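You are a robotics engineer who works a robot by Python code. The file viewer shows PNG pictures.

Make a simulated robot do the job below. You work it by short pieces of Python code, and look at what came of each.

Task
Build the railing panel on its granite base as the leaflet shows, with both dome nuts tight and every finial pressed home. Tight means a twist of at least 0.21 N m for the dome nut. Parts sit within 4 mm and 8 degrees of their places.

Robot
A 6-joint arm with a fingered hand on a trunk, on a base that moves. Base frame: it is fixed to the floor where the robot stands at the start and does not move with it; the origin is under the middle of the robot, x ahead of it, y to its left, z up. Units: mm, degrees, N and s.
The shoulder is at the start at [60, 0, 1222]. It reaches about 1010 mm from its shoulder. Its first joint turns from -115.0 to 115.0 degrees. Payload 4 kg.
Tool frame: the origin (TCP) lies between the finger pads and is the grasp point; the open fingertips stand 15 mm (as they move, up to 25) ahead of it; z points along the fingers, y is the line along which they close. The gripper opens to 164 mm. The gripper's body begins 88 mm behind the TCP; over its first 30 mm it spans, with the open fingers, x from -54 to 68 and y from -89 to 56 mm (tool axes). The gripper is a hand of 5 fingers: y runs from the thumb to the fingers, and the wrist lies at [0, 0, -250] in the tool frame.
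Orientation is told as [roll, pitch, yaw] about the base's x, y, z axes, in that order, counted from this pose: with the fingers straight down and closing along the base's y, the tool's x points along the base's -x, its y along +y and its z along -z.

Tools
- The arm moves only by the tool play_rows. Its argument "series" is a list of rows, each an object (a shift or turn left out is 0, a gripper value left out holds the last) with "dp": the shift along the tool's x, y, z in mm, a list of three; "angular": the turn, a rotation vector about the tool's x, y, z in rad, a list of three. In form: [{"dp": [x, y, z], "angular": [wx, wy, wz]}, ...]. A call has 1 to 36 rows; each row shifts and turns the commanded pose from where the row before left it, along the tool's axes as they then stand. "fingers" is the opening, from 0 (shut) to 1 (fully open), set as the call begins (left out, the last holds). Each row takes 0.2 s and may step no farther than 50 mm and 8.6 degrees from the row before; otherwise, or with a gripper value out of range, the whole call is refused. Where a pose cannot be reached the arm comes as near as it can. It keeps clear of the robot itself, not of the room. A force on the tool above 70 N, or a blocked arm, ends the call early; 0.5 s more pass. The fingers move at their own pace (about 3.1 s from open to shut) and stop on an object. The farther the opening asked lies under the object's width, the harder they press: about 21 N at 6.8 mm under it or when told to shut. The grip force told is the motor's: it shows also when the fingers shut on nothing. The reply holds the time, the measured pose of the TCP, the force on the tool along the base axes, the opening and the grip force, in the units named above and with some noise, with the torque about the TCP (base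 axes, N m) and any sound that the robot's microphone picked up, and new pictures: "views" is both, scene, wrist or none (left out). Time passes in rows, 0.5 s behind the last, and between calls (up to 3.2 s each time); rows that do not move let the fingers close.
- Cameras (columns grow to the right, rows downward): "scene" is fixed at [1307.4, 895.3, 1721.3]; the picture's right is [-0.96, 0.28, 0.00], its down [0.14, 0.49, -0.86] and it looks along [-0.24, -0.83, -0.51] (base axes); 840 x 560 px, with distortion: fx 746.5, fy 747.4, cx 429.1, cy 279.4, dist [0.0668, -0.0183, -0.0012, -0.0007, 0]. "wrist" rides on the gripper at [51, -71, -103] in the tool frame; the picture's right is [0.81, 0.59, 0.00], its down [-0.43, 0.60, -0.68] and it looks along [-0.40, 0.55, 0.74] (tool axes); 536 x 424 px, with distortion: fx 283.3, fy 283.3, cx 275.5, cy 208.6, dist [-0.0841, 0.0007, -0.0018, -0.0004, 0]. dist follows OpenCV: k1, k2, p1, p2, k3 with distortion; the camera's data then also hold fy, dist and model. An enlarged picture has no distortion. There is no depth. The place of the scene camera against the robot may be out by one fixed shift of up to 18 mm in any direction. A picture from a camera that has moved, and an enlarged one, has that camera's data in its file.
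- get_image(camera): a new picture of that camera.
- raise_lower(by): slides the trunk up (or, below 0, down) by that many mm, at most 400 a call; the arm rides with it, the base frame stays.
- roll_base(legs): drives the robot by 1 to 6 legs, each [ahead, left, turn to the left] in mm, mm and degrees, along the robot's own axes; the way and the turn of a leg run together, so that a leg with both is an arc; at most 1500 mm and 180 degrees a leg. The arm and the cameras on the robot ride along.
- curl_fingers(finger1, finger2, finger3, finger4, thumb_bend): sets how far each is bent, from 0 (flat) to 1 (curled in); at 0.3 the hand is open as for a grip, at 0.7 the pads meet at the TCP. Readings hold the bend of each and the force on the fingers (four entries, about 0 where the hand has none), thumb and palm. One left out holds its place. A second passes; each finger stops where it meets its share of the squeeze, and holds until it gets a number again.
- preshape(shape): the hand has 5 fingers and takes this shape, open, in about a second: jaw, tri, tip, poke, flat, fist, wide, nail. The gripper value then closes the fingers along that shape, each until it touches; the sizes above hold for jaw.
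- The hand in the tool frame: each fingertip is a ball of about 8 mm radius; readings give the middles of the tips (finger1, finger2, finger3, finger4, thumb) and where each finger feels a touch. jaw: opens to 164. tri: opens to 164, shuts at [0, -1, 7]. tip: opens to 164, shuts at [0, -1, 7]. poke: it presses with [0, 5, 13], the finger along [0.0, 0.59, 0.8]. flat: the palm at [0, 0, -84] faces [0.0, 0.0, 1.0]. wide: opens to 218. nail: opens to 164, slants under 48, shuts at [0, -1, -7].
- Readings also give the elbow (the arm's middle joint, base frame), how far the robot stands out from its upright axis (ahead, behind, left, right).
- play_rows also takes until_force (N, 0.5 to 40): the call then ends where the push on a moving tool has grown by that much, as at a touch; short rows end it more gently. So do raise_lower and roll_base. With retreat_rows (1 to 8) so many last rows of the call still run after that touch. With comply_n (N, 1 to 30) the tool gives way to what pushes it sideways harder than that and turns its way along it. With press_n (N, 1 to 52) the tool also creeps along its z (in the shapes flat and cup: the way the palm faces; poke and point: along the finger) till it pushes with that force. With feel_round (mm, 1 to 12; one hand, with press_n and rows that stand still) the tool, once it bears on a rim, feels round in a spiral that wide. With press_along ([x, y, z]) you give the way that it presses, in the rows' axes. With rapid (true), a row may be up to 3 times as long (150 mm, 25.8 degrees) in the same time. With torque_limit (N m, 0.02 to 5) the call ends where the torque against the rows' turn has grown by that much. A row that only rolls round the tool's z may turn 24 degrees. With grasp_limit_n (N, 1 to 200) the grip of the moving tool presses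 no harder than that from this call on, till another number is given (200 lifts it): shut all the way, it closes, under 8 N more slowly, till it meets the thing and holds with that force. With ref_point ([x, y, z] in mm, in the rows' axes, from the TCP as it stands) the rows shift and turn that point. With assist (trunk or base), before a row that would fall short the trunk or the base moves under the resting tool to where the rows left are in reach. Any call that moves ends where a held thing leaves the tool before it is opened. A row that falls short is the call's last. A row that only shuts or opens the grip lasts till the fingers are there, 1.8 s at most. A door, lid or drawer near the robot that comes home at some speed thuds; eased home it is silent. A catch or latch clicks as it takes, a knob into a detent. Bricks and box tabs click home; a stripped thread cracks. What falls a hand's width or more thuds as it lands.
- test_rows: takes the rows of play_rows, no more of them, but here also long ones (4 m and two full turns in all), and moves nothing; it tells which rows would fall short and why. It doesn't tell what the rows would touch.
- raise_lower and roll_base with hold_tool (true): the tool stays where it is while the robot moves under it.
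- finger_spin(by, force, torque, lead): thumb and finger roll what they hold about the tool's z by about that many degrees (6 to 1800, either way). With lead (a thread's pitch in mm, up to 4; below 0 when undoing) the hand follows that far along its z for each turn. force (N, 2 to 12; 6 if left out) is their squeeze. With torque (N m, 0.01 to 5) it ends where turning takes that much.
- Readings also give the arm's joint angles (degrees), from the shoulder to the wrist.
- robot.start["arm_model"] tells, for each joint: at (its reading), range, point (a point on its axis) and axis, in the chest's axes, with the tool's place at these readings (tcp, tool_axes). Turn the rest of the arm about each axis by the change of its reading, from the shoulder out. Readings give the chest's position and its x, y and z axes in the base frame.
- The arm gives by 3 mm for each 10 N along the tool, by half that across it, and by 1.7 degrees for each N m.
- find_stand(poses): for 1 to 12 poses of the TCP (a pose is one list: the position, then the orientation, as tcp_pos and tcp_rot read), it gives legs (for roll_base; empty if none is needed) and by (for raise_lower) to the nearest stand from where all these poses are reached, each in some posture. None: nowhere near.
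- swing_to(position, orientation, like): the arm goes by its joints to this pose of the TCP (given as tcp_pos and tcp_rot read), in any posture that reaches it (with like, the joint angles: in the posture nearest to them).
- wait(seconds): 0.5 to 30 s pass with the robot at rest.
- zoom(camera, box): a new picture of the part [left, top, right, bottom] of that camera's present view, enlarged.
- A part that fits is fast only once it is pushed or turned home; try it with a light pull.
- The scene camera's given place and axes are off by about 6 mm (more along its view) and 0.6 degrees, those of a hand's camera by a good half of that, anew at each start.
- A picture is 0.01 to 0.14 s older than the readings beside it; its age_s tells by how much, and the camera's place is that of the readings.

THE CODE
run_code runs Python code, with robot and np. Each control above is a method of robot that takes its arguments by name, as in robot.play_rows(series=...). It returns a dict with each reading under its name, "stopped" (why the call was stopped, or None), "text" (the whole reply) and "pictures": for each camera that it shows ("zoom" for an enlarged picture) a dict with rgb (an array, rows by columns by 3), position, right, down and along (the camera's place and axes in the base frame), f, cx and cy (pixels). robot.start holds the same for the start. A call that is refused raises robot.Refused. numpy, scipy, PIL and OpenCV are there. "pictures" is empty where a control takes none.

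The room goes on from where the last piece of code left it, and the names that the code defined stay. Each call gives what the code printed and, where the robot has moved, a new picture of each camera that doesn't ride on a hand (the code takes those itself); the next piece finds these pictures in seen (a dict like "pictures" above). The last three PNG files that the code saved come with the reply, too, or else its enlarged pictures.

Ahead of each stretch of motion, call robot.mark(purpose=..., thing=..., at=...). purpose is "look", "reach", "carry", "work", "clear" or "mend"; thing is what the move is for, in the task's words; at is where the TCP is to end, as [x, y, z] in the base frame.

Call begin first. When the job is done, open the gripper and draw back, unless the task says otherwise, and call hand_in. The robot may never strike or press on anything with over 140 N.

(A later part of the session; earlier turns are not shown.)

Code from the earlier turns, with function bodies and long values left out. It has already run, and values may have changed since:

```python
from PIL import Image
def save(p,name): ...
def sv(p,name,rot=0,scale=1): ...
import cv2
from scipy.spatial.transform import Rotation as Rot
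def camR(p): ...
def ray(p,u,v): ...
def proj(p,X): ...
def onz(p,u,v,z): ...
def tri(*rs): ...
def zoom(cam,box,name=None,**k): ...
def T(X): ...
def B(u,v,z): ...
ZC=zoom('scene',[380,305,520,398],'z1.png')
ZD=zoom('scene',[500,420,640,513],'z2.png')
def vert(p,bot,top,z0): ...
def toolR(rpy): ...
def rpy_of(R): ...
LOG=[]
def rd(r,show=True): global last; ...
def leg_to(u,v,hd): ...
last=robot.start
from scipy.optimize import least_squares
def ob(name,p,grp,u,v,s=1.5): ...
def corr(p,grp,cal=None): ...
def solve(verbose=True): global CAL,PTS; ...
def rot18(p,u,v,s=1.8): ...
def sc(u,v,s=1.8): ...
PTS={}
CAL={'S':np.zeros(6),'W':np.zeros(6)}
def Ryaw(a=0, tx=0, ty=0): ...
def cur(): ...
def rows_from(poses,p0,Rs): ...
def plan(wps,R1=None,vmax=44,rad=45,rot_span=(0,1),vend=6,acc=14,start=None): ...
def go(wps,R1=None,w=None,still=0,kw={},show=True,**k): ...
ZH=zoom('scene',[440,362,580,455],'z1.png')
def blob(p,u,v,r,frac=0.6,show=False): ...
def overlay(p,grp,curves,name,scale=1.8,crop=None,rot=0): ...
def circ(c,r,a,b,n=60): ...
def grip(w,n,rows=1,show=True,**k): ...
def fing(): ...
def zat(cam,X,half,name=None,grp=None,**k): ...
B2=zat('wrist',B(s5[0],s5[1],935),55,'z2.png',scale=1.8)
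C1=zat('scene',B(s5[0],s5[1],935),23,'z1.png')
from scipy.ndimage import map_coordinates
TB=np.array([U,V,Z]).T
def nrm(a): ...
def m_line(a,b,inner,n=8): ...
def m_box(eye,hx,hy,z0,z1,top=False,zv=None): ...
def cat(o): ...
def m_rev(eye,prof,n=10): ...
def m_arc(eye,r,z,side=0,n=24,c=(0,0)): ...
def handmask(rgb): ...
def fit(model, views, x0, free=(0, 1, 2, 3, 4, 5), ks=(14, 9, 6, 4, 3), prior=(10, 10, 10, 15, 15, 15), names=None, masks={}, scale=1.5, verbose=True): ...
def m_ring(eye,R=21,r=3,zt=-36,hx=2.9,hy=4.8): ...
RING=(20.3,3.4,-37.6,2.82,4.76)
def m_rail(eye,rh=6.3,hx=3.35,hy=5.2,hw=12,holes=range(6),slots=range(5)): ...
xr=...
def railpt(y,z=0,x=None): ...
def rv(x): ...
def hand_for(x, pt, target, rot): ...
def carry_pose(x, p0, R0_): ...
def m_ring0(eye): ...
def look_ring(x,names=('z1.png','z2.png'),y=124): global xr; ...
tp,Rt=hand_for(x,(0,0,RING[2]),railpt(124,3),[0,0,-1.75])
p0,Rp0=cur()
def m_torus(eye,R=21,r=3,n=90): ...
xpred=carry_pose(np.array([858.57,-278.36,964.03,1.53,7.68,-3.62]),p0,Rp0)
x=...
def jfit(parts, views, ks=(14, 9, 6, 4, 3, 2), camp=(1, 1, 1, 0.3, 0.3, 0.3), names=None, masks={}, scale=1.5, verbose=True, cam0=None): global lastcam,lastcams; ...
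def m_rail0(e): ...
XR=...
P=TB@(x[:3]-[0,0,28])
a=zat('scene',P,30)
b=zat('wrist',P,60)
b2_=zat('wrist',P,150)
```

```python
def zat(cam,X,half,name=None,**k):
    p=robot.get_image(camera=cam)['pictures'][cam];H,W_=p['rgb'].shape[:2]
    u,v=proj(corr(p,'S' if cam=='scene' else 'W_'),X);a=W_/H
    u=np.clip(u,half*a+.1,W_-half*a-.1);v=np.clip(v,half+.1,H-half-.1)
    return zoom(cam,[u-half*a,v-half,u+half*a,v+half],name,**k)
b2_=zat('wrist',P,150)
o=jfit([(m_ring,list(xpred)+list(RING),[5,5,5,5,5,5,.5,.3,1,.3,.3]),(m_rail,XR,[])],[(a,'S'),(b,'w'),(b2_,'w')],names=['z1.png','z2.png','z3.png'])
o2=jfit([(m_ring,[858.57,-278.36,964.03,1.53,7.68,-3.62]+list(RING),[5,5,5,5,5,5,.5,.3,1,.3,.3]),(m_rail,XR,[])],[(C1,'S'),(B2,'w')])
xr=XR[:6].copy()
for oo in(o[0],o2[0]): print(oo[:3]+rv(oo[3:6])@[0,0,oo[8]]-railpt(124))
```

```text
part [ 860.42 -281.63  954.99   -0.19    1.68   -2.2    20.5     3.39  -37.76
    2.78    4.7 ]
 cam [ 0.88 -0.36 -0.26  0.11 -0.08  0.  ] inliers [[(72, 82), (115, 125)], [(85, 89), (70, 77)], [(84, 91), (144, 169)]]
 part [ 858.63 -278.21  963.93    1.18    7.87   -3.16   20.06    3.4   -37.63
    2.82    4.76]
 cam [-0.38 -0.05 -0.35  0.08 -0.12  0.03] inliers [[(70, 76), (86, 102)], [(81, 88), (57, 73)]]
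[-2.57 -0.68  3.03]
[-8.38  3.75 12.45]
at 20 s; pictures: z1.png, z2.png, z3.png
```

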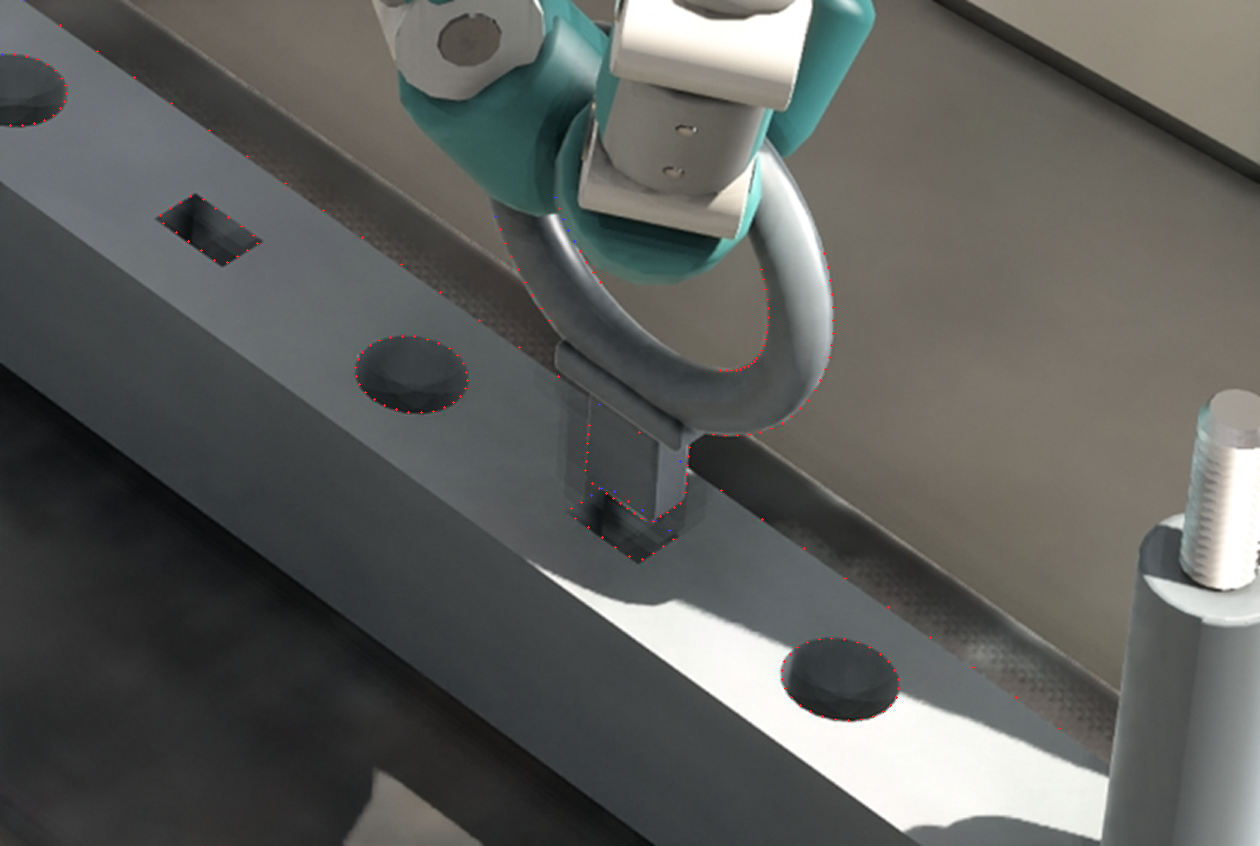

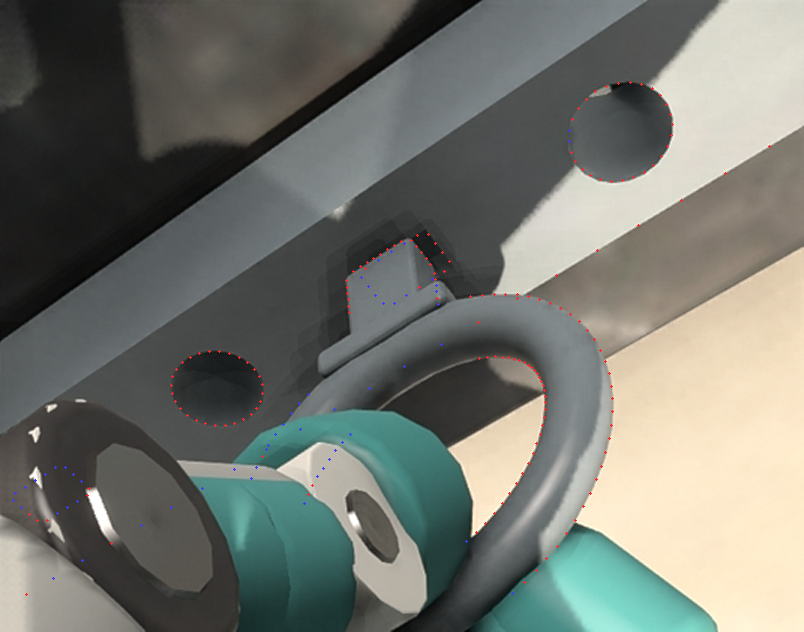

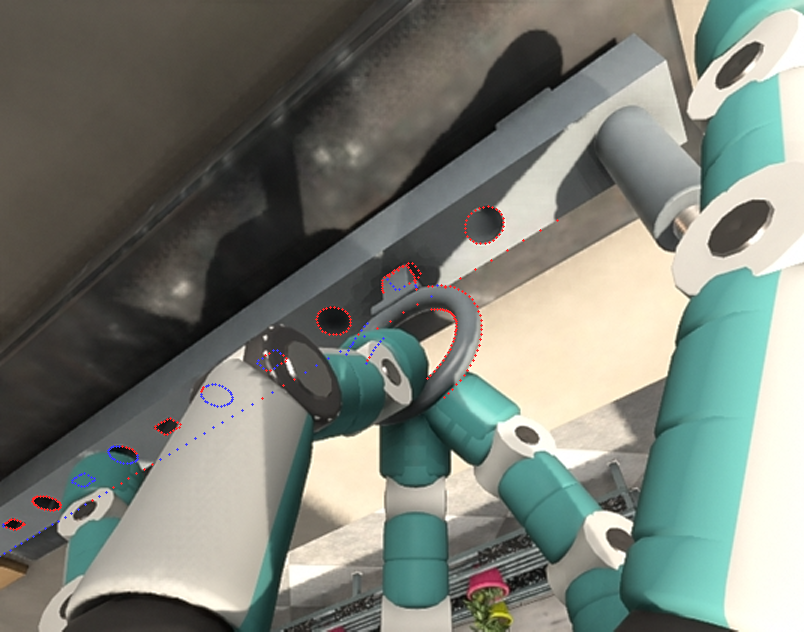

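```python
RING=(20.4,3.4,-37.7,2.8,4.73)
def shift(d,n=1,rot=None,pivot=None,still=0,show=True,**kw):
    p,R=cur();dd=TB@np.array(d,float);poses=[]
    for i in range(1,n+1):
        D=np.eye(3) if rot is None else TB@rv(np.array(rot)*i/n)@TB.T;c=p if pivot is None else TB@np.array(pivot)
        poses.append((c+D@(p-c)+dd*i/n,D@R))
    return rd(robot.play_rows(series=rows_from(poses,p,R)+[{'dp':[0,0,0]}]*still,**kw),show)
def look_ring(x,y,names=('z1.png','z2.png',None),ks=(14,9,6,4,3,2),pr=(5,5,5,6,6,6)):
    P=TB@(x[:3]-[0,0,28]);a=zat('scene',P,30);b=zat('wrist',P,60);c=zat('wrist',P,150)
    x=jfit([(m_ring,list(x[:6])+list(RING),pr),(m_rail,XR,[])],[(a,'S'),(b,'w'),(c,'w')],names=names,ks=ks)[0][:6]
    e=x[:3]+rv(x[3:6])@[0,0,RING[2]]-railpt(y);print('tenon - slot',e.round(2),'lean',x[3:6].round(1));return x,e
x=o[0][:6];p0,Rp0=cur()
r=shift([2.4,.7,-1.2],2)
x,e=look_ring(carry_pose(x,p0,Rp0),124)
```

```text
T [ 864.5 -281.6  979.4] rot [7.4, -1.5, -64.8] F [ 0.3 -0.  -0.3] M [ 0.05 -0.01  0.02] w 4.3 gf 14.7 stop None t 20.9
 part [ 862.85 -281.1   954.29   -0.89    1.74   -2.11   20.4     3.4   -37.7
    2.8     4.73]
 cam [ 0.87  0.39  0.04  0.17 -0.01  0.01] inliers [[(74, 82), (120, 128)], [(84, 89), (67, 80)], [(82, 90), (143, 156)]]
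tenon - slot [-0.18 -0.62  2.39] lean [-0.9  1.7 -2.1]
at 21 s; pictures: scene, z1.png, z2.png
```

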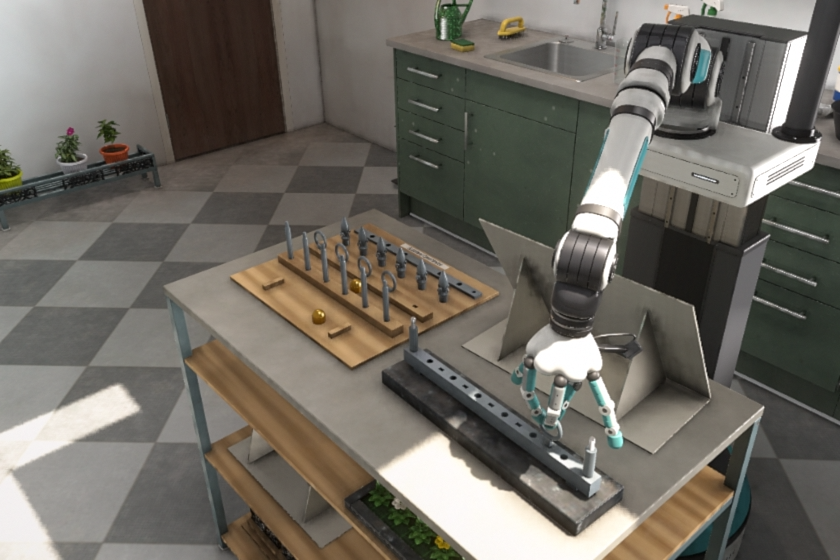

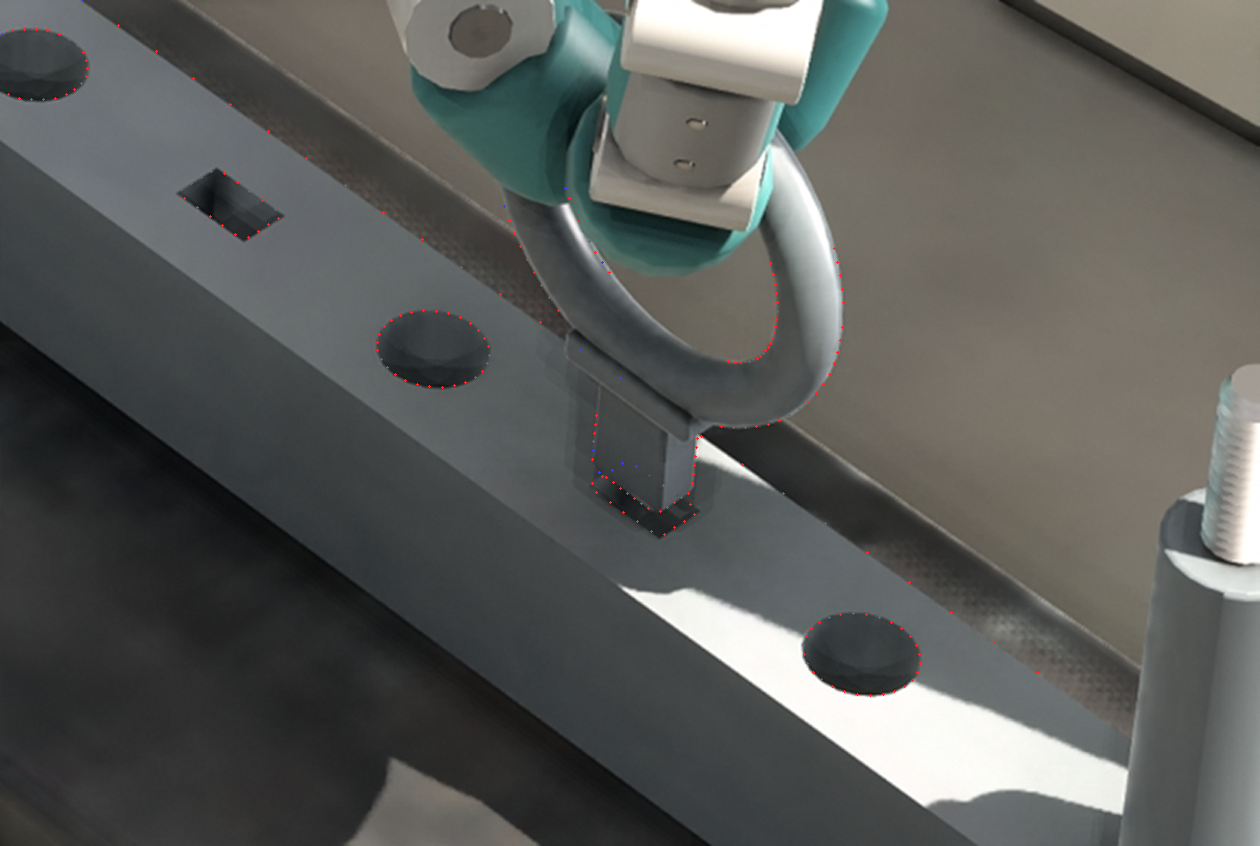

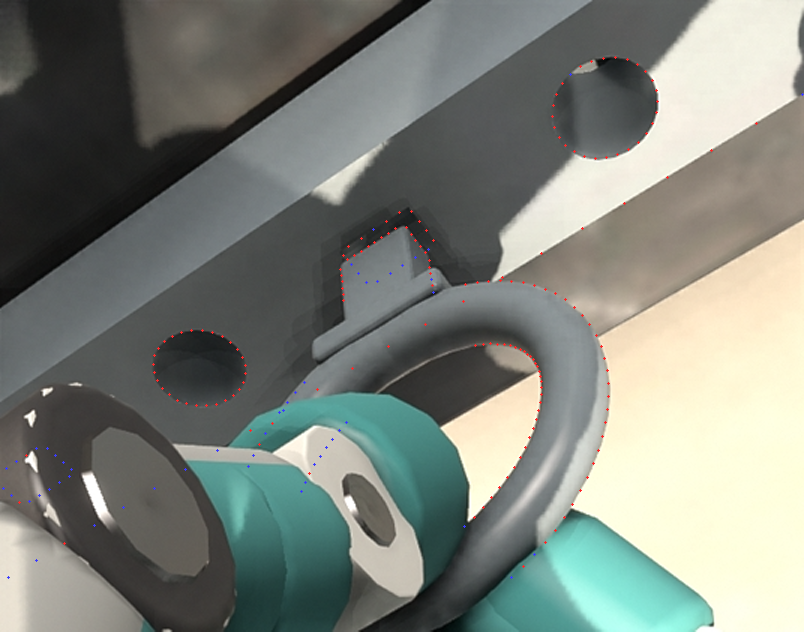

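```python
def path_rows(ds):
    p,R=cur();return rows_from([(p+TB@np.array(d,float),R) for d in ds],p,R)
p0,Rp0=cur()
ds=[(.15,.55,-1.5)]+[(.15,.55,-1.5-2*i) for i in range(1,9)]
r=rd(robot.play_rows(series=path_rows(ds),until_force=3));fing()
x,e=look_ring(carry_pose(x,p0,Rp0),124)
```

```text
T [ 863.6 -281.4  963.4] rot [7.5, -1.5, -64.8] F [-0.1 -1.2  1.2] M [-0.01  0.03  0.  ] w 4.3 gf 14.8 stop None t 23.0
  tips [[6.0, 8.2, 6.1], [-5.7, 7.0, 5.5], [0.0, -9.4, 5.7]] ff [0.0, 7.7, 9.2, 0.1, 14.4, 0.0] ['touch: [-, [6.0, 3.4, 5.5], [-5.3, 1.8, 5.4], -, [0.6, -3.9, 4.8]]']
 part [ 862.96 -280.19  938.35    0.67    1.3    -1.7    20.4     3.4   -37.7
    2.8     4.73]
 cam [ 1.2  -0.77 -0.22  0.05  0.04  0.13] inliers [[(41, 61), (85, 98)], [(65, 70), (43, 55)], [(63, 76), (115, 140)]]
tenon - slot [  0.23   1.31 -13.56] lean [ 0.7  1.3 -1.7]
at 23 s; pictures: scene, z1.png, z2.png
```

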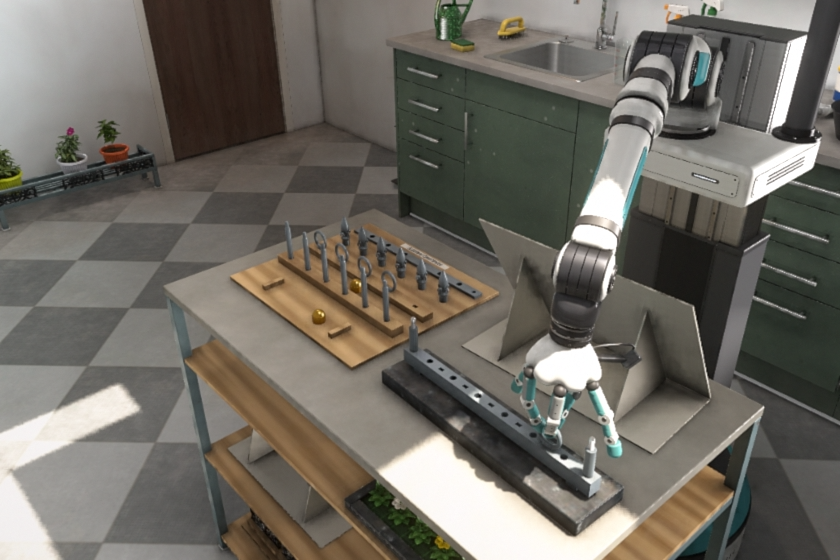

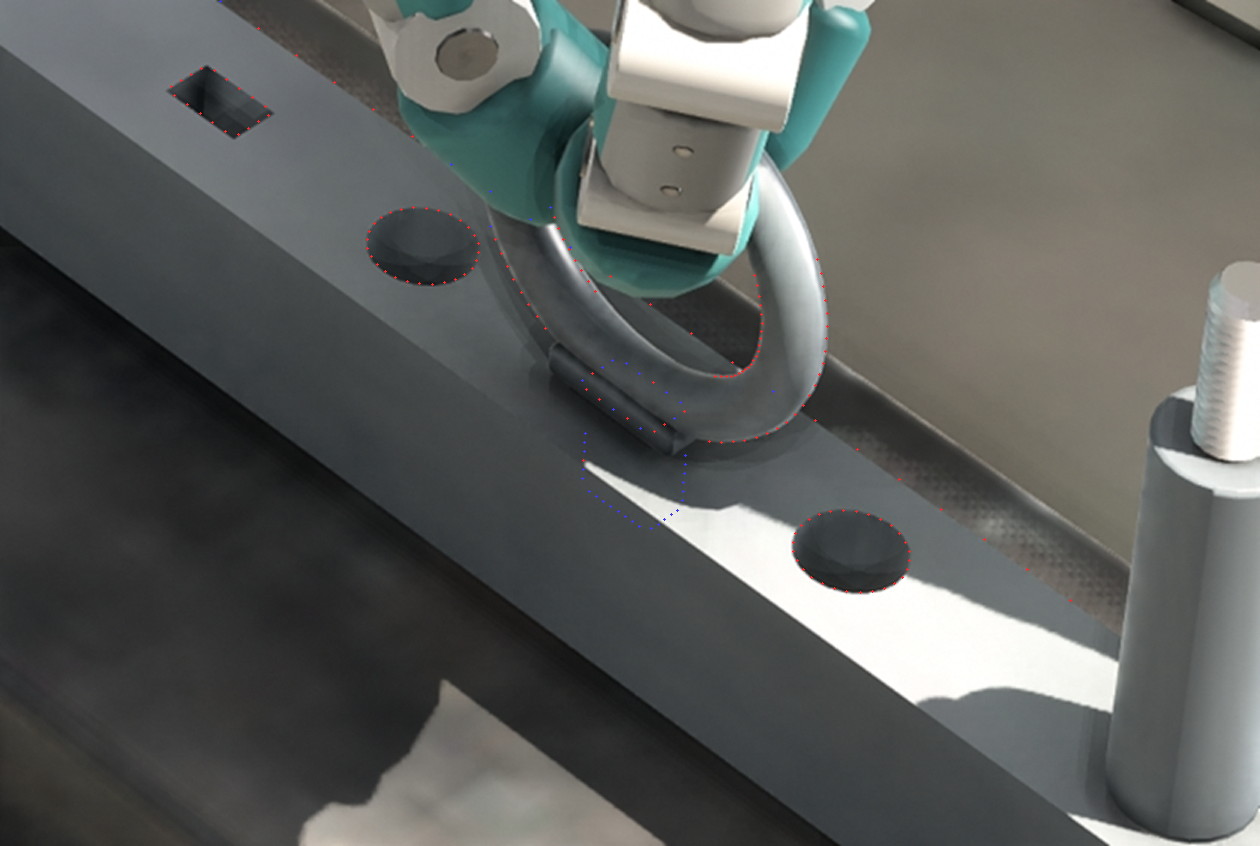

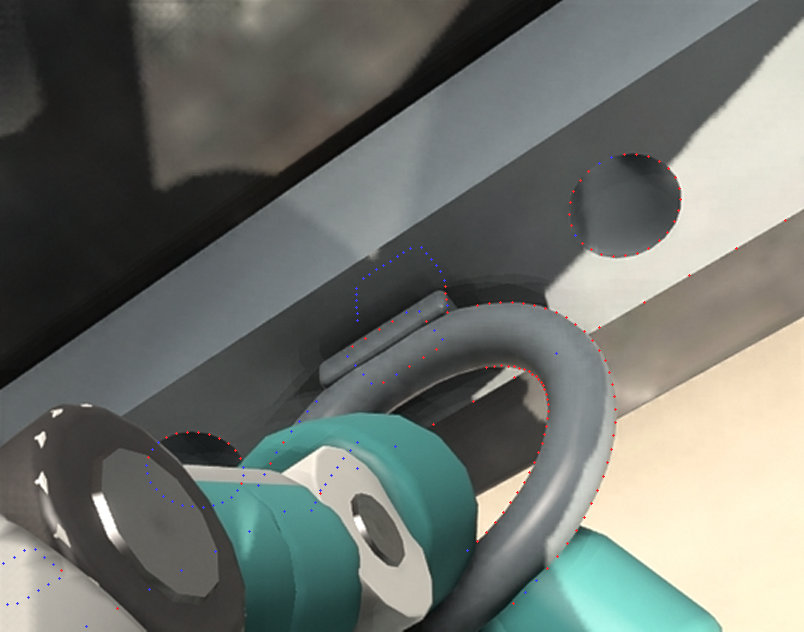

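```python
for n in ['ring1','ring2','rr1','rr2','br1','br2','fin1','fin2','tr_1','tray_c']: print(n,T(PTS[n]))
def m_fullring(eye,R=20.4,r=3.4,n=90):
    t=np.linspace(0,2*np.pi,n,endpoint=False);d=np.degrees(t);t=t[(d>298)|(d<242)]
    C=np.stack([0*t,R*np.cos(t),R*np.sin(t)],1);Tn=np.stack([0*t,-np.sin(t),np.cos(t)],1)
    N=nrm(np.cross(Tn,C-eye));return np.r_[C+r*N,C-r*N],np.r_[Tn,Tn],np.r_[C,C]
r2=T(PTS['ring2']);RP={}
for i in range(2,6):
    g=[r2[0],r2[1]-85.2*(i-2),r2[2],0,0,0];a=zat('scene',B(*g[:3]),30)
    RP[i]=jfit([(m_fullring,g,[3,3,0,0,2,3])],[(a,'S')],names=['z%d.png'%(i-2)],scale=1)[0]
```

```text
ring1 [ 714.38 -762.88  896.33]
ring2 [ 714.33 -848.23  896.54]
rr1 [ 699.78 -723.09  872.25]
rr2 [ 728.54 -723.08  873.06]
br1 [ 779.37 -722.84  876.47]
br2 [ 808.74 -722.92  876.54]
fin1 [ 638.92 -757.54  931.4 ]
fin2 [ 639.09 -827.46  931.19]
tr_1 [ 575.24 -775.8   865.81]
tray_c [ 524.64 -704.07  856.31]
 part [ 713.51 -848.95  896.54    0.      0.13    0.24]
 cam [0. 0. 0. 0. 0. 0.] inliers [[(136, 141)]]
 part [ 713.51 -934.16  896.54    0.      0.15    0.31]
 cam [0. 0. 0. 0. 0. 0.] inliers [[(145, 146)]]
 part [  713.65 -1019.47   896.54     0.       0.09     0.34]
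 cam [0. 0. 0. 0. 0. 0.] inliers [[(149, 150)]]
 part [  713.78 -1104.73   896.54     0.       0.21     0.35]
 cam [0. 0. 0. 0. 0. 0.] inliers [[(133, 142)]]
at 23 s; pictures: z1.png, z2.png, z3.png
```

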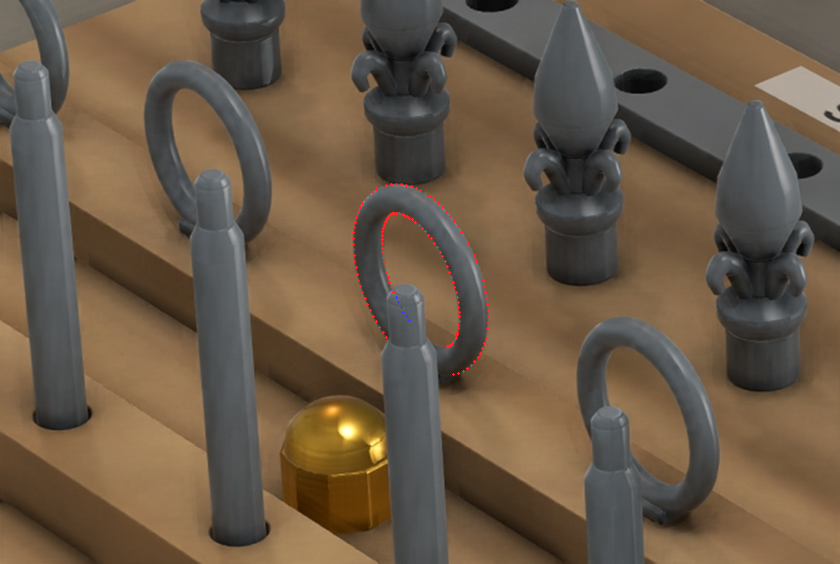

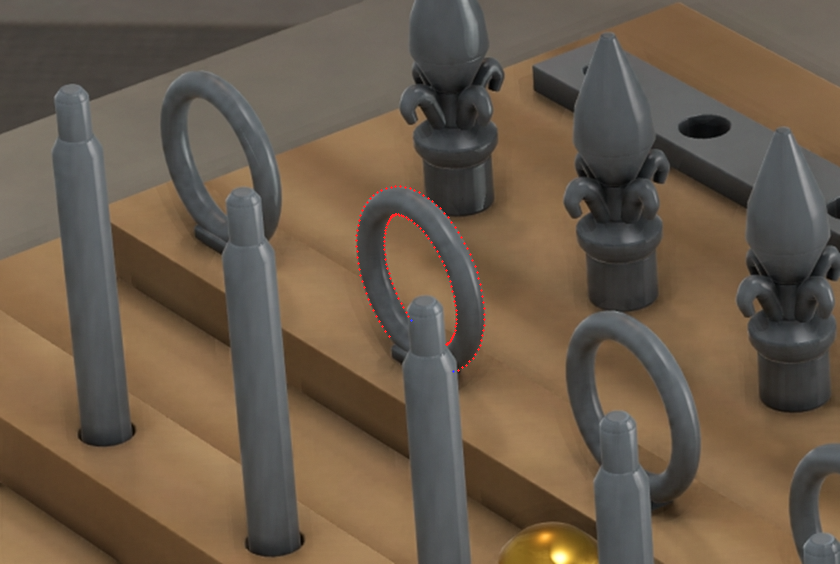

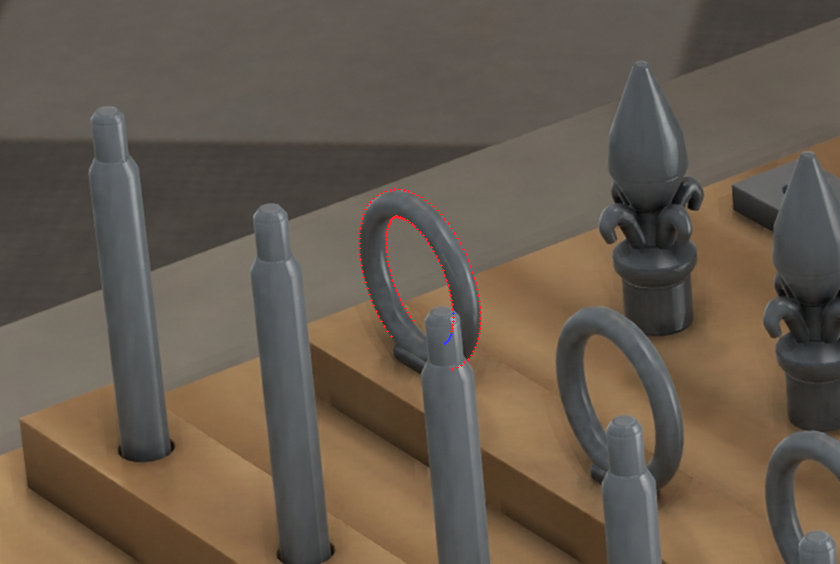

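```python
def release(thing,w,up=None):
    p=T(last['tcp_pos']);robot.mark(purpose='clear',thing=thing,at=last['tcp_pos'])
    return grip(w,200)
ORD=['first','second','third','fourth','fifth','sixth']
def fetch_ring(i,via=True):
    g=RP[i];tp=np.array([g[0]+.9,g[1]+.4,924.0]);p=T(last['tcp_pos'])
    robot.mark(purpose='reach',thing=ORD[i-1]+' ring',at=B(*tp).tolist())
    r=go([(p[0],p[1],1030),(815,-745,1030),(tp[0],tp[1],1025),tp],Ryaw(.2),rad=[45,90,55],rot_span=(.05,.6),vend=5,acc=12)
    assert not r['stopped']
    r=grip(0,15);fing()
def pose_in_hand(x):
    p,R=cur();return R.T@(TB@x[:3]-p),R.T@TB@rv(x[3:6])
def pose_from_hand(h,p=None,R=None):
    if p is None:p,R=cur()
    return np.r_[T(p+R@h[0]),np.degrees(Rot.from_matrix(TB.T@R@h[1]).as_rotvec())]
HR=(np.array([1.2,-4.0,25.2]),None)
print(pose_in_hand(x))
HR=pose_in_hand(x)
def hand_at(h,pt,target,rot):
    R=TB@rv(rot)@h[1].T;p=TB@np.array(target)-R@(h[0]+h[1]@np.array(pt,float));return T(p),R
def carry_ring(i,y):
    tp,Rt=hand_at(HR,(0,0,RING[2]),railpt(y,6),[0,0,-1.7]);p=T(last['tcp_pos'])
    robot.mark(purpose='carry',thing=ORD[i-1]+' ring',at=B(tp[0],tp[1],tp[2]-20).tolist())
    r=go([(p[0],p[1],1062),(830,-742,1062),(tp[0],tp[1],1055),tp],Rt,rad=[55,90,45],rot_span=(.3,.85),acc=9,vend=5,still=1);fing()
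    assert not r['stopped']
    return look_ring(pose_from_hand(HR),y,ks=(24,16,10,6,4,3,2),pr=(5,5,5,8,8,6))
release('first ring',28)
fetch_ring(2)
D1=zat('wrist',B(*RP[2][:3]),70,'z3.png',scale=1.5)
```

```text
(array([ 1.82, -3.9 , 24.72]), array([[-0.03,  1.  , -0.04],
       [ 0.99,  0.03,  0.15],
       [ 0.15, -0.03, -0.99]]))
T [ 864.1 -278.6  963.4] rot [7.4, -1.5, -64.8] F [-0.9 -0.  -0.6] M [-0.01  0.    0.01] w 27.8 gf 0.1 stop None t 24.7
T [ 716.8 -850.9  922.5] rot [0.5, 0.0, -64.1] F [ 0.3 -0.1 -0.4] M [-0.02  0.02 -0.01] w 27.9 gf 0.0 stop None t 29.8
T [ 716.8 -850.9  922.3] rot [0.5, 0.0, -64.1] F [ 0.2 -0.1 -0.8] M [-0.01 -0.04 -0.01] w 1.2 gf 14.8 stop None t 31.3
  tips [[5.1, 4.5, 5.2], [-6.4, 4.4, 5.4], [-0.2, -4.9, 5.2]] ff [0.1, 0.0, 0.0, 0.0, 0.1, 0.1] []
at 31 s; pictures: scene, z3.png
```

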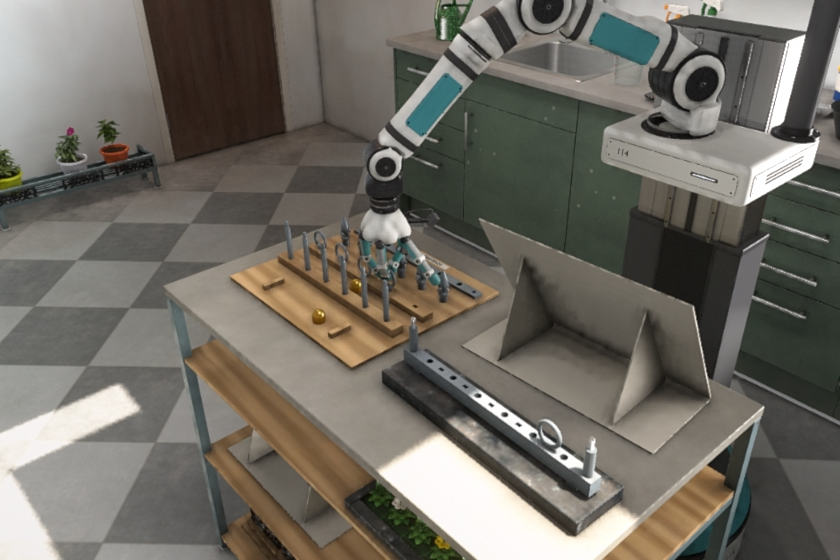

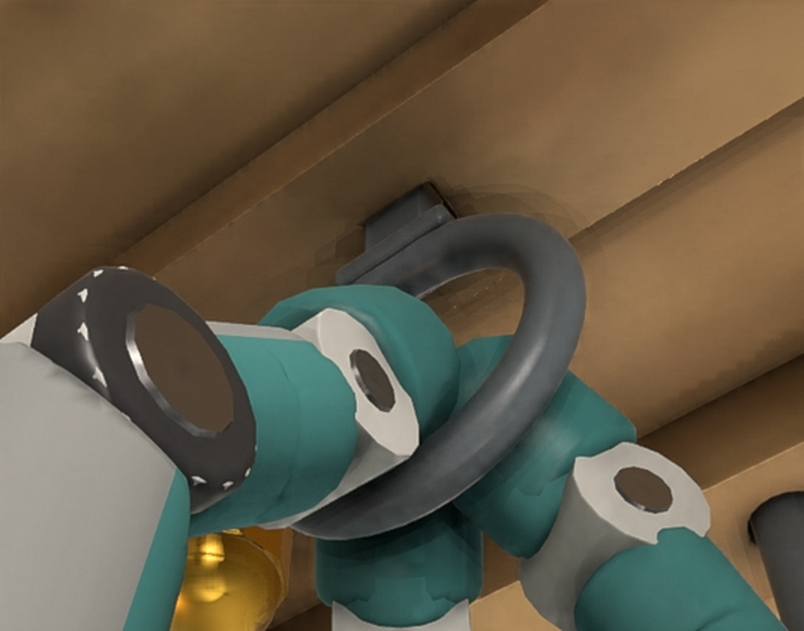

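```python
import re,ast,time
_rng=np.random.default_rng(0)
def cmd_pose(n=14):
    data=[]
    for i in range(n):
        d=_rng.uniform(-1,1,3)*[60,60,60]-[0,0,40];w_=_rng.uniform(-1,1,3)*[.35,.35,1.5]
        t=robot.test_rows(series=[{'dp':d.tolist(),'angular':w_.tolist()}])['text']
        m=re.search(r'base frame\): (\[\[.*?\]\])',t)
        if m: data.append((d,Rot.from_rotvec(w_).as_matrix(),np.array(ast.literal_eval(m.group(1)))))
    p,R=np.array(last['tcp_pos'],float),toolR(last['tcp_rot']);f0=np.array(last['fingertips'],float)
    def res(x):
        Rc=R@Rot.from_rotvec(x[3:6]).as_matrix();f=x[6:].reshape(5,3)
        return np.concatenate([((p+x[:3]+Rc@d+f@(Rc@Q).T)-F).ravel() for d,Q,F in data]+[(f-f0).ravel()*.2])
    s=least_squares(res,np.r_[np.zeros(6),f0.ravel()])
    return p+s.x[:3],R@Rot.from_rotvec(s.x[3:6]).as_matrix(),s.x[6:].reshape(5,3),np.std(s.fun),len(data)
t0=time.time()
for k in range(2):
    pc,Rc,ft,sd,n=cmd_pose(20);print(T(pc),rpy_of(Rc),sd,n,time.time()-t0);print(ft)
print(T(last['tcp_pos']),last['tcp_rot'])
E1=zat('scene',B(*RP[2][:3]),30,'z1.png')
```

```text
[ 717.54 -850.62  921.51] [  0.36   0.06 -64.27] 0.281053889504282 20 2.4216270446777344
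[[ 109.99  -36.04   -7.84]
 [   5.96    4.05    6.14]
 [  -6.05    4.99    6.21]
 [-110.1   -36.03   -7.85]
 [   0.     -4.94    5.01]]
[ 717.49 -850.62  921.27] [  0.36   0.08 -64.34] 0.2711843403674674 20 4.834823131561279
[[ 109.98  -35.99   -8.02]
 [   6.12    4.01    5.95]
 [  -5.95    5.05    5.8 ]
 [-110.02  -35.97   -8.25]
 [   0.02   -4.93    4.86]]
[ 716.79 -850.95  922.3 ] [0.5, 0.0, -64.1]
at 31 s; pictures: scene, z1.png
```

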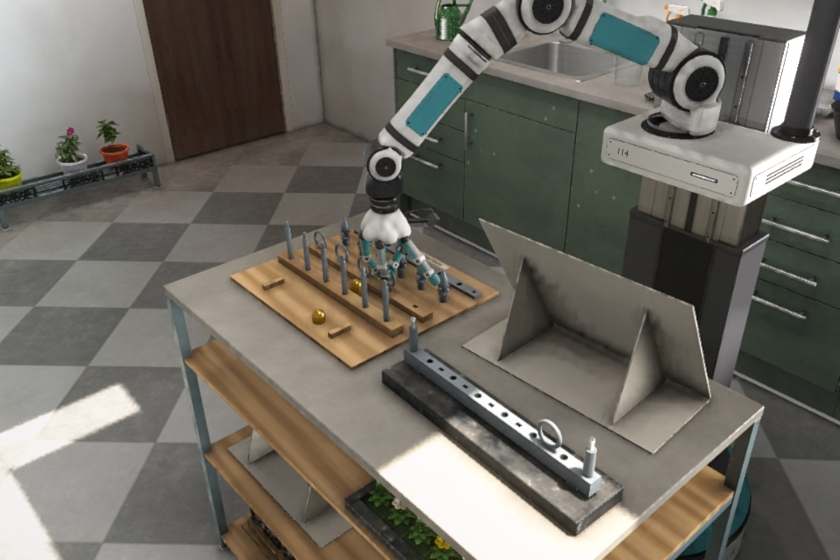

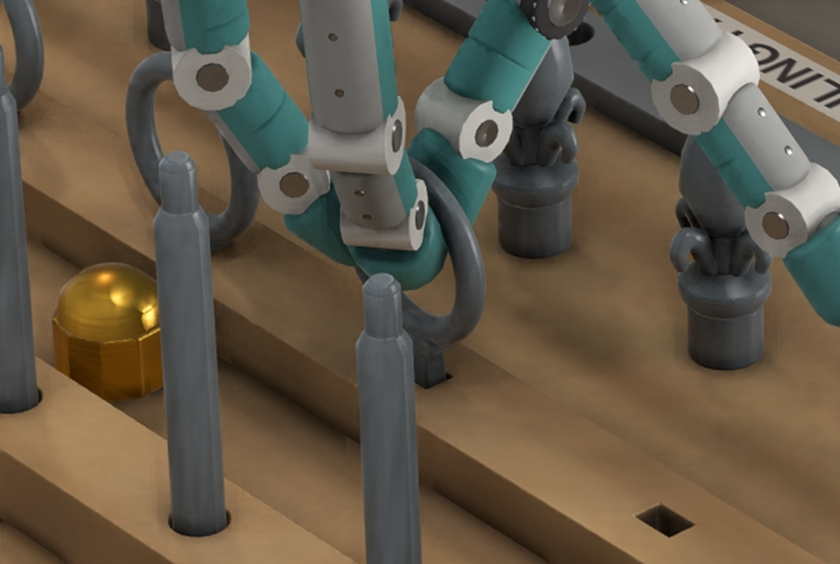

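```python
_C={'t':None}
def meas(): return np.array(last['tcp_pos'],float),toolR(last['tcp_rot'])
def cur():
    if _C['t']!=last['time_s']:
        p,R,_,sd,n=cmd_pose(24);_C.update(t=last['time_s'],p=p,R=R)
    return _C['p'].copy(),_C['R'].copy()
def lag(): 
    p,R=cur();print('  measured - commanded',(T(last['tcp_pos'])-T(p)).round(1))
robot.mark(purpose='mend',thing='second ring',at=B(714.4,-848.6,925.5).tolist())
r=grip(20,200)
r=go([(714.6,-848.6,925.2)],Ryaw(.2),vmax=4,vend=3);lag()
a=zat('scene',B(*RP[2][:3]),30);b=zat('wrist',B(*RP[2][:3]),70)
o=jfit([(lambda e:m_torus(e,20.4,3.4),RP[2],[1,1,3,1,1,1])],[(a,'S'),(b,'w')],names=['z1.png','z2.png'])
```

```text
T [ 716.7 -850.9  922.5] rot [0.5, 0.0, -64.1] F [ 0.8 -0.   0.4] M [0.04 0.01 0.02] w 19.9 gf 0.0 stop None t 32.6
T [ 714.8 -849.   925.4] rot [-0.1, 0.0, -64.5] F [-0.3 -0.5 -0.2] M [ 0.04 -0.02 -0.03] w 19.9 gf 0.1 stop None t 33.5
  measured - commanded [ 0.2 -0.5  0.2]
 part [ 713.14 -848.6   897.25   -0.05    0.11    1.02]
 cam [ 0.23  0.04  0.83  0.05 -0.06 -0.02] inliers [[(48, 53)], [(59, 70)]]
at 33 s; pictures: scene, z1.png, z2.png
```

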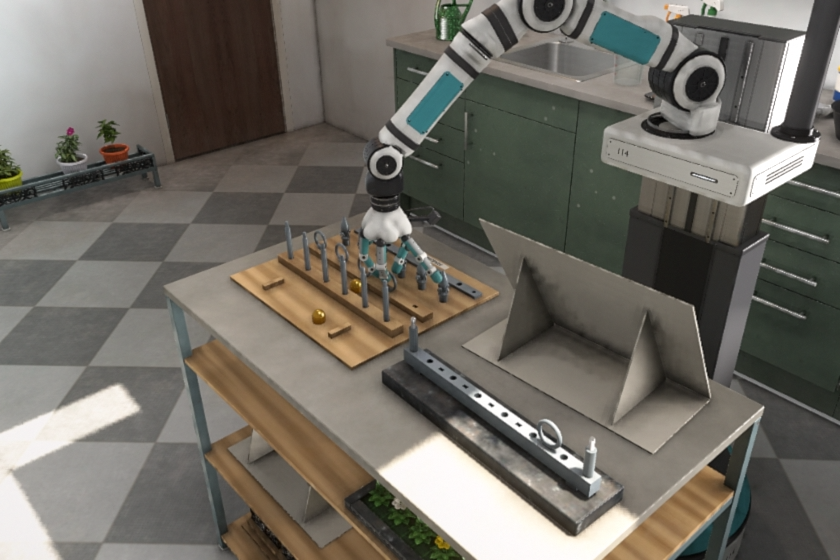

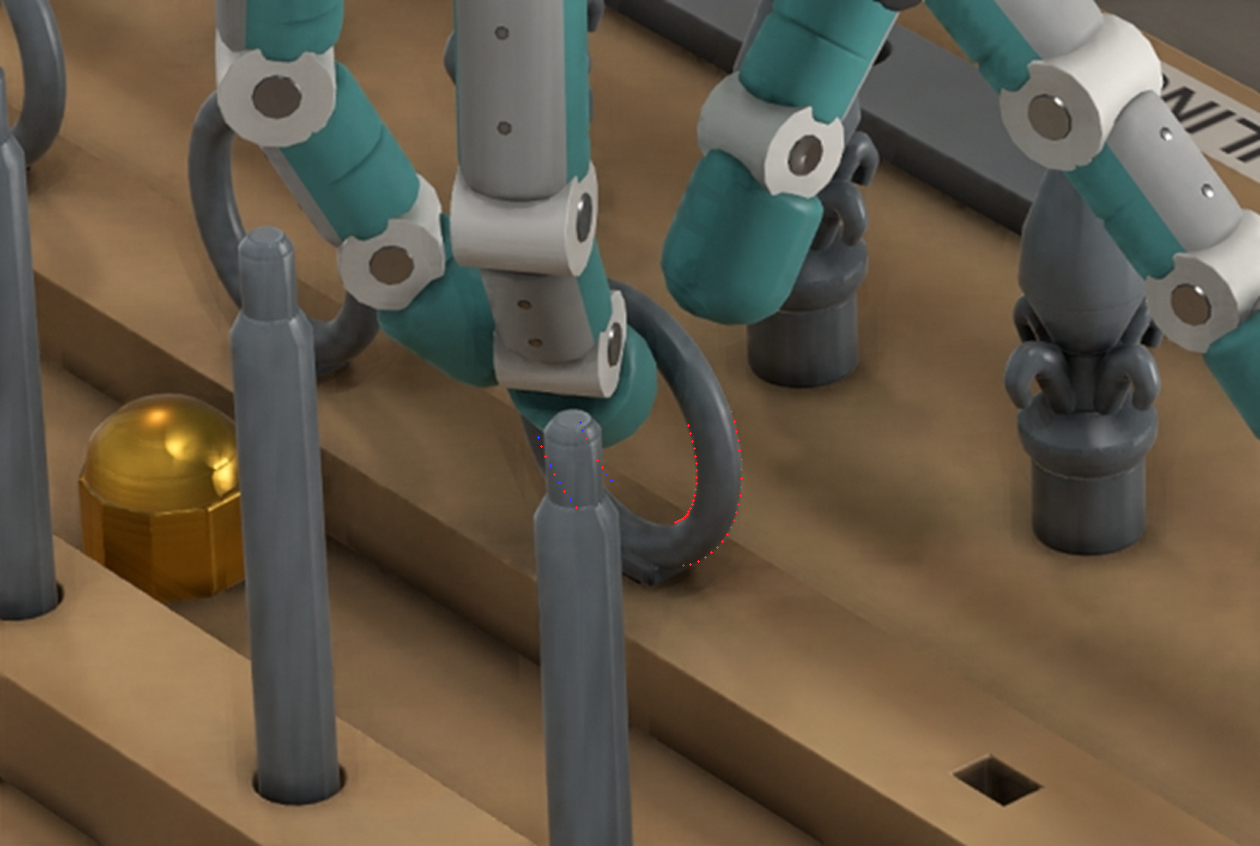

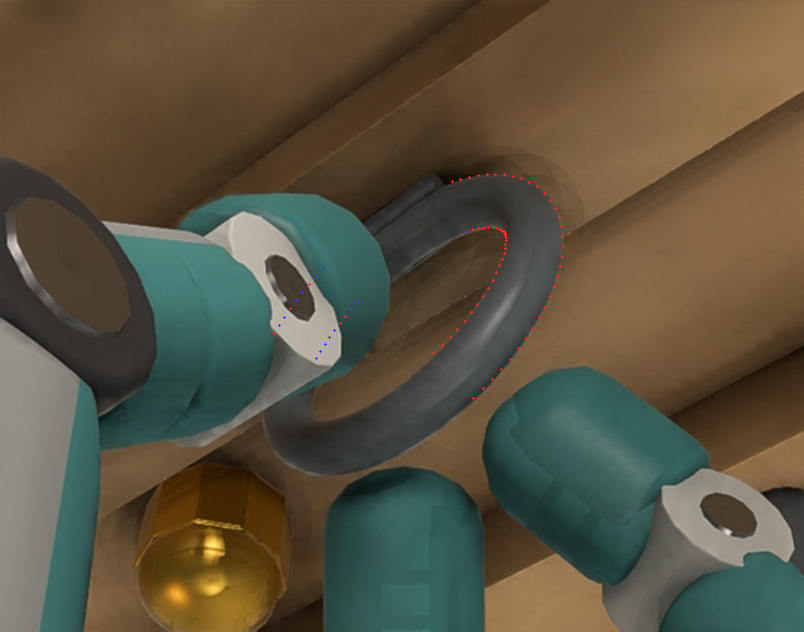

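```python
r=grip(0,11);fing()
a=zat('scene',B(*RP[2][:3]),30);b=zat('wrist',B(*RP[2][:3]),70)
o=jfit([(lambda e:m_torus(e,20.4,3.4),RP[2],[1,1,3,1,3,3])],[(a,'S'),(b,'w')],names=['z1.png','z2.png'])
```

```text
T [ 714.7 -849.2  925.1] rot [-0.1, 0.0, -64.5] F [ 1.2 -0.2 -0.5] M [ 0.    0.   -0.02] w 4.9 gf 10.8 stop None t 35.0
  tips [[6.0, 8.2, 7.8], [-7.3, 8.5, 5.6], [-0.1, -10.4, 5.9]] ff [0.0, 7.9, 7.1, 0.0, 10.2, 0.0] ['touch: [-, [3.6, 4.0, 7.2], [-5.4, 4.1, 7.7], -, [-0.7, -4.0, 5.9]]']
 part [ 713.11 -848.48  897.49   -0.     -0.57    1.78]
 cam [-0.04  0.27  0.65  0.09 -0.    0.02] inliers [[(52, 55)], [(65, 72)]]
at 35 s; pictures: scene, z1.png, z2.png
```

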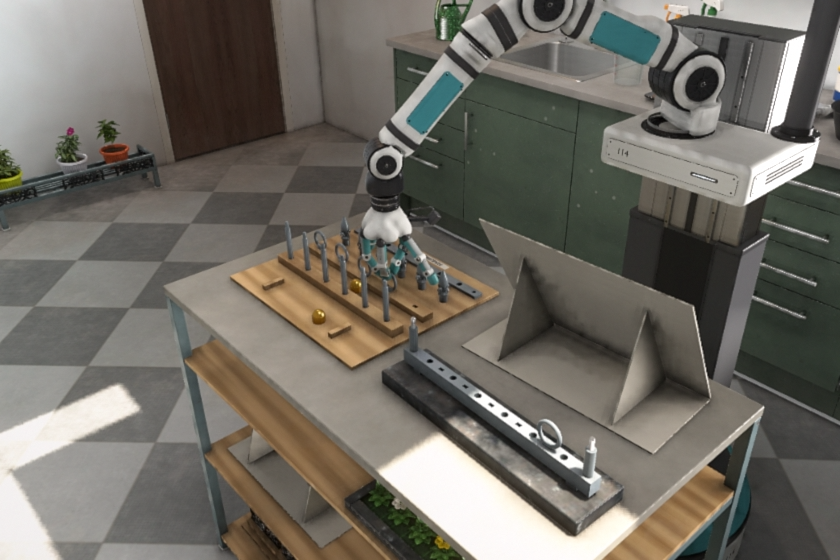

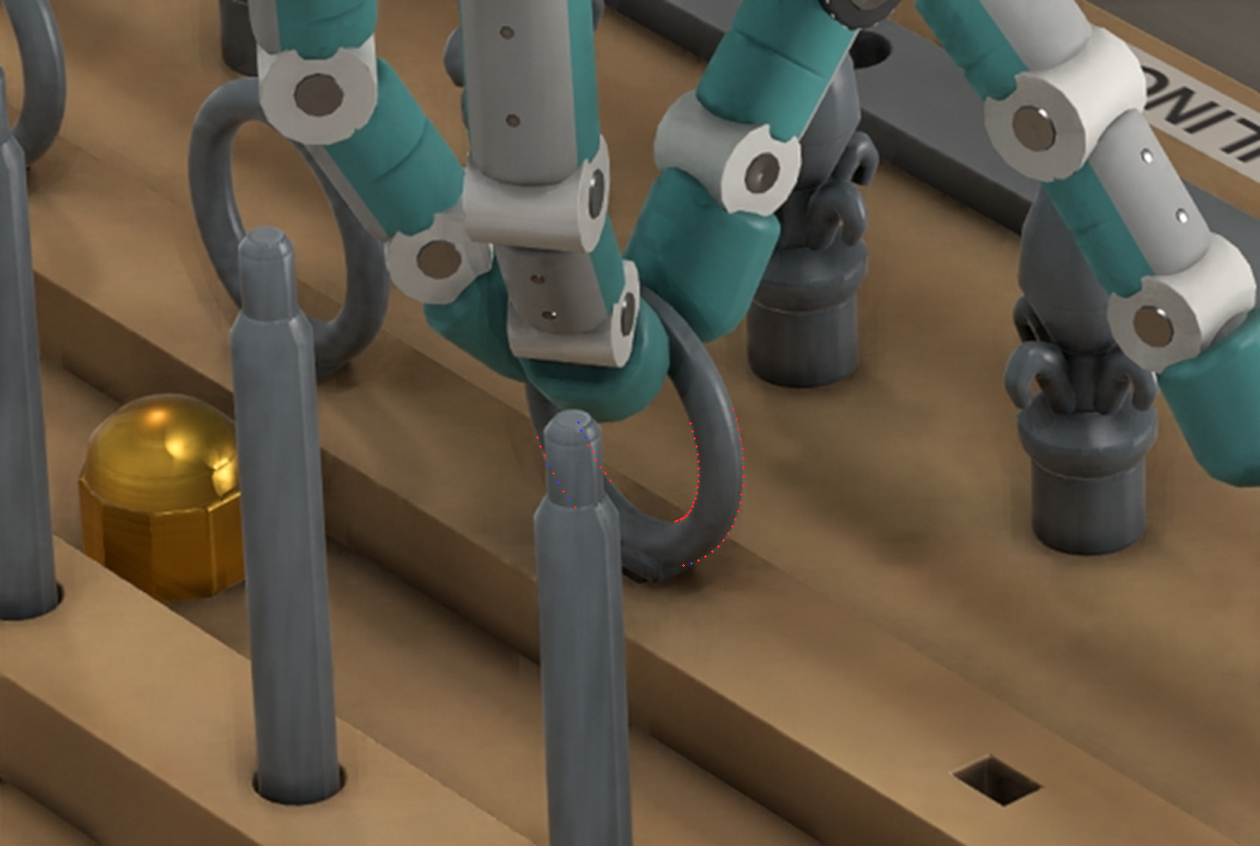

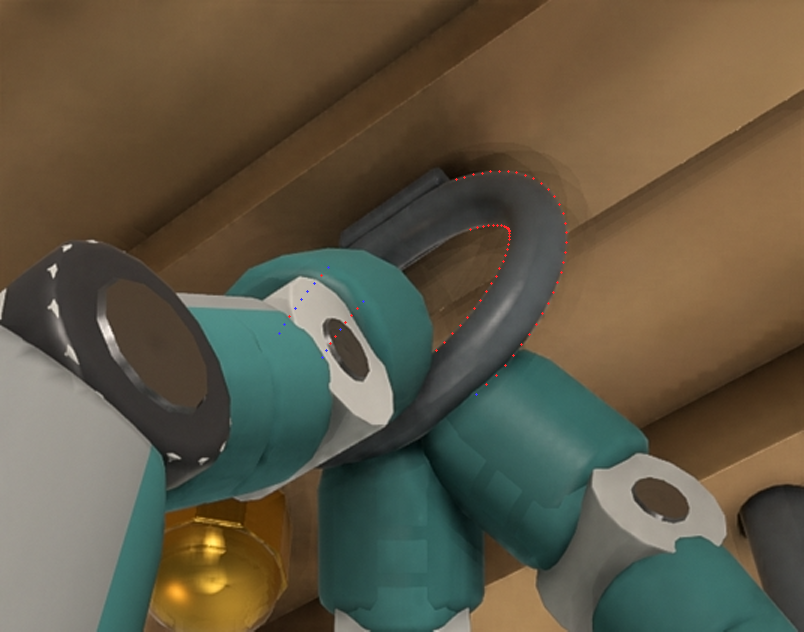

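```python
def lift_ring(i,y,x):
    global HR
    robot.mark(purpose='carry',thing=ORD[i-1]+' ring',at=B(*(railpt(y)+[0,0,51])).tolist())
    p0,R0_=cur();p=T(p0)
    r=go([(p[0],p[1],1010)],acc=8,vend=14);fing()
    x=carry_pose(x,p0,R0_)
    P=TB@(x[:3]-[0,0,15]);a=zat('scene',P,30);b=zat('wrist',P,60)
    x=jfit([(m_ring,list(x[:6])+list(RING),(5,5,5,8,8,6))],[(a,'S'),(b,'w')],names=['z1.png','z2.png'],ks=(28,18,10,6,4,3,2))[0][:6]
    HR=pose_in_hand(x);print('in hand',HR[0]);return x
x=lift_ring(2,62,o[0])
```

```text
T [ 714.7 -847.4 1008.8] rot [-0.1, 0.0, -64.5] F [0.4 0.4 0.1] M [-0.05  0.01 -0.05] w 4.6 gf 11.0 stop None t 36.7
  tips [[6.0, 8.2, 7.8], [-7.3, 8.5, 5.6], [1.0, -9.0, 5.7]] ff [0.0, 7.9, 6.7, 0.1, 10.4, 0.0] ['touch: [-, [3.7, 4.0, 6.2], [-3.9, 4.8, 7.0], -, [0.5, -4.0, 6.2]]']
 part [ 712.32 -845.99  982.      2.36    2.84    2.78   20.4     3.4   -37.7
    2.8     4.73]
 cam [ 0.06  0.06  0.29  0.07  0.05 -0.08] inliers [[(79, 87)], [(91, 95)]]
in hand [ 2.67 -2.39 27.99]
at 37 s; pictures: scene, z1.png, z2.png
```

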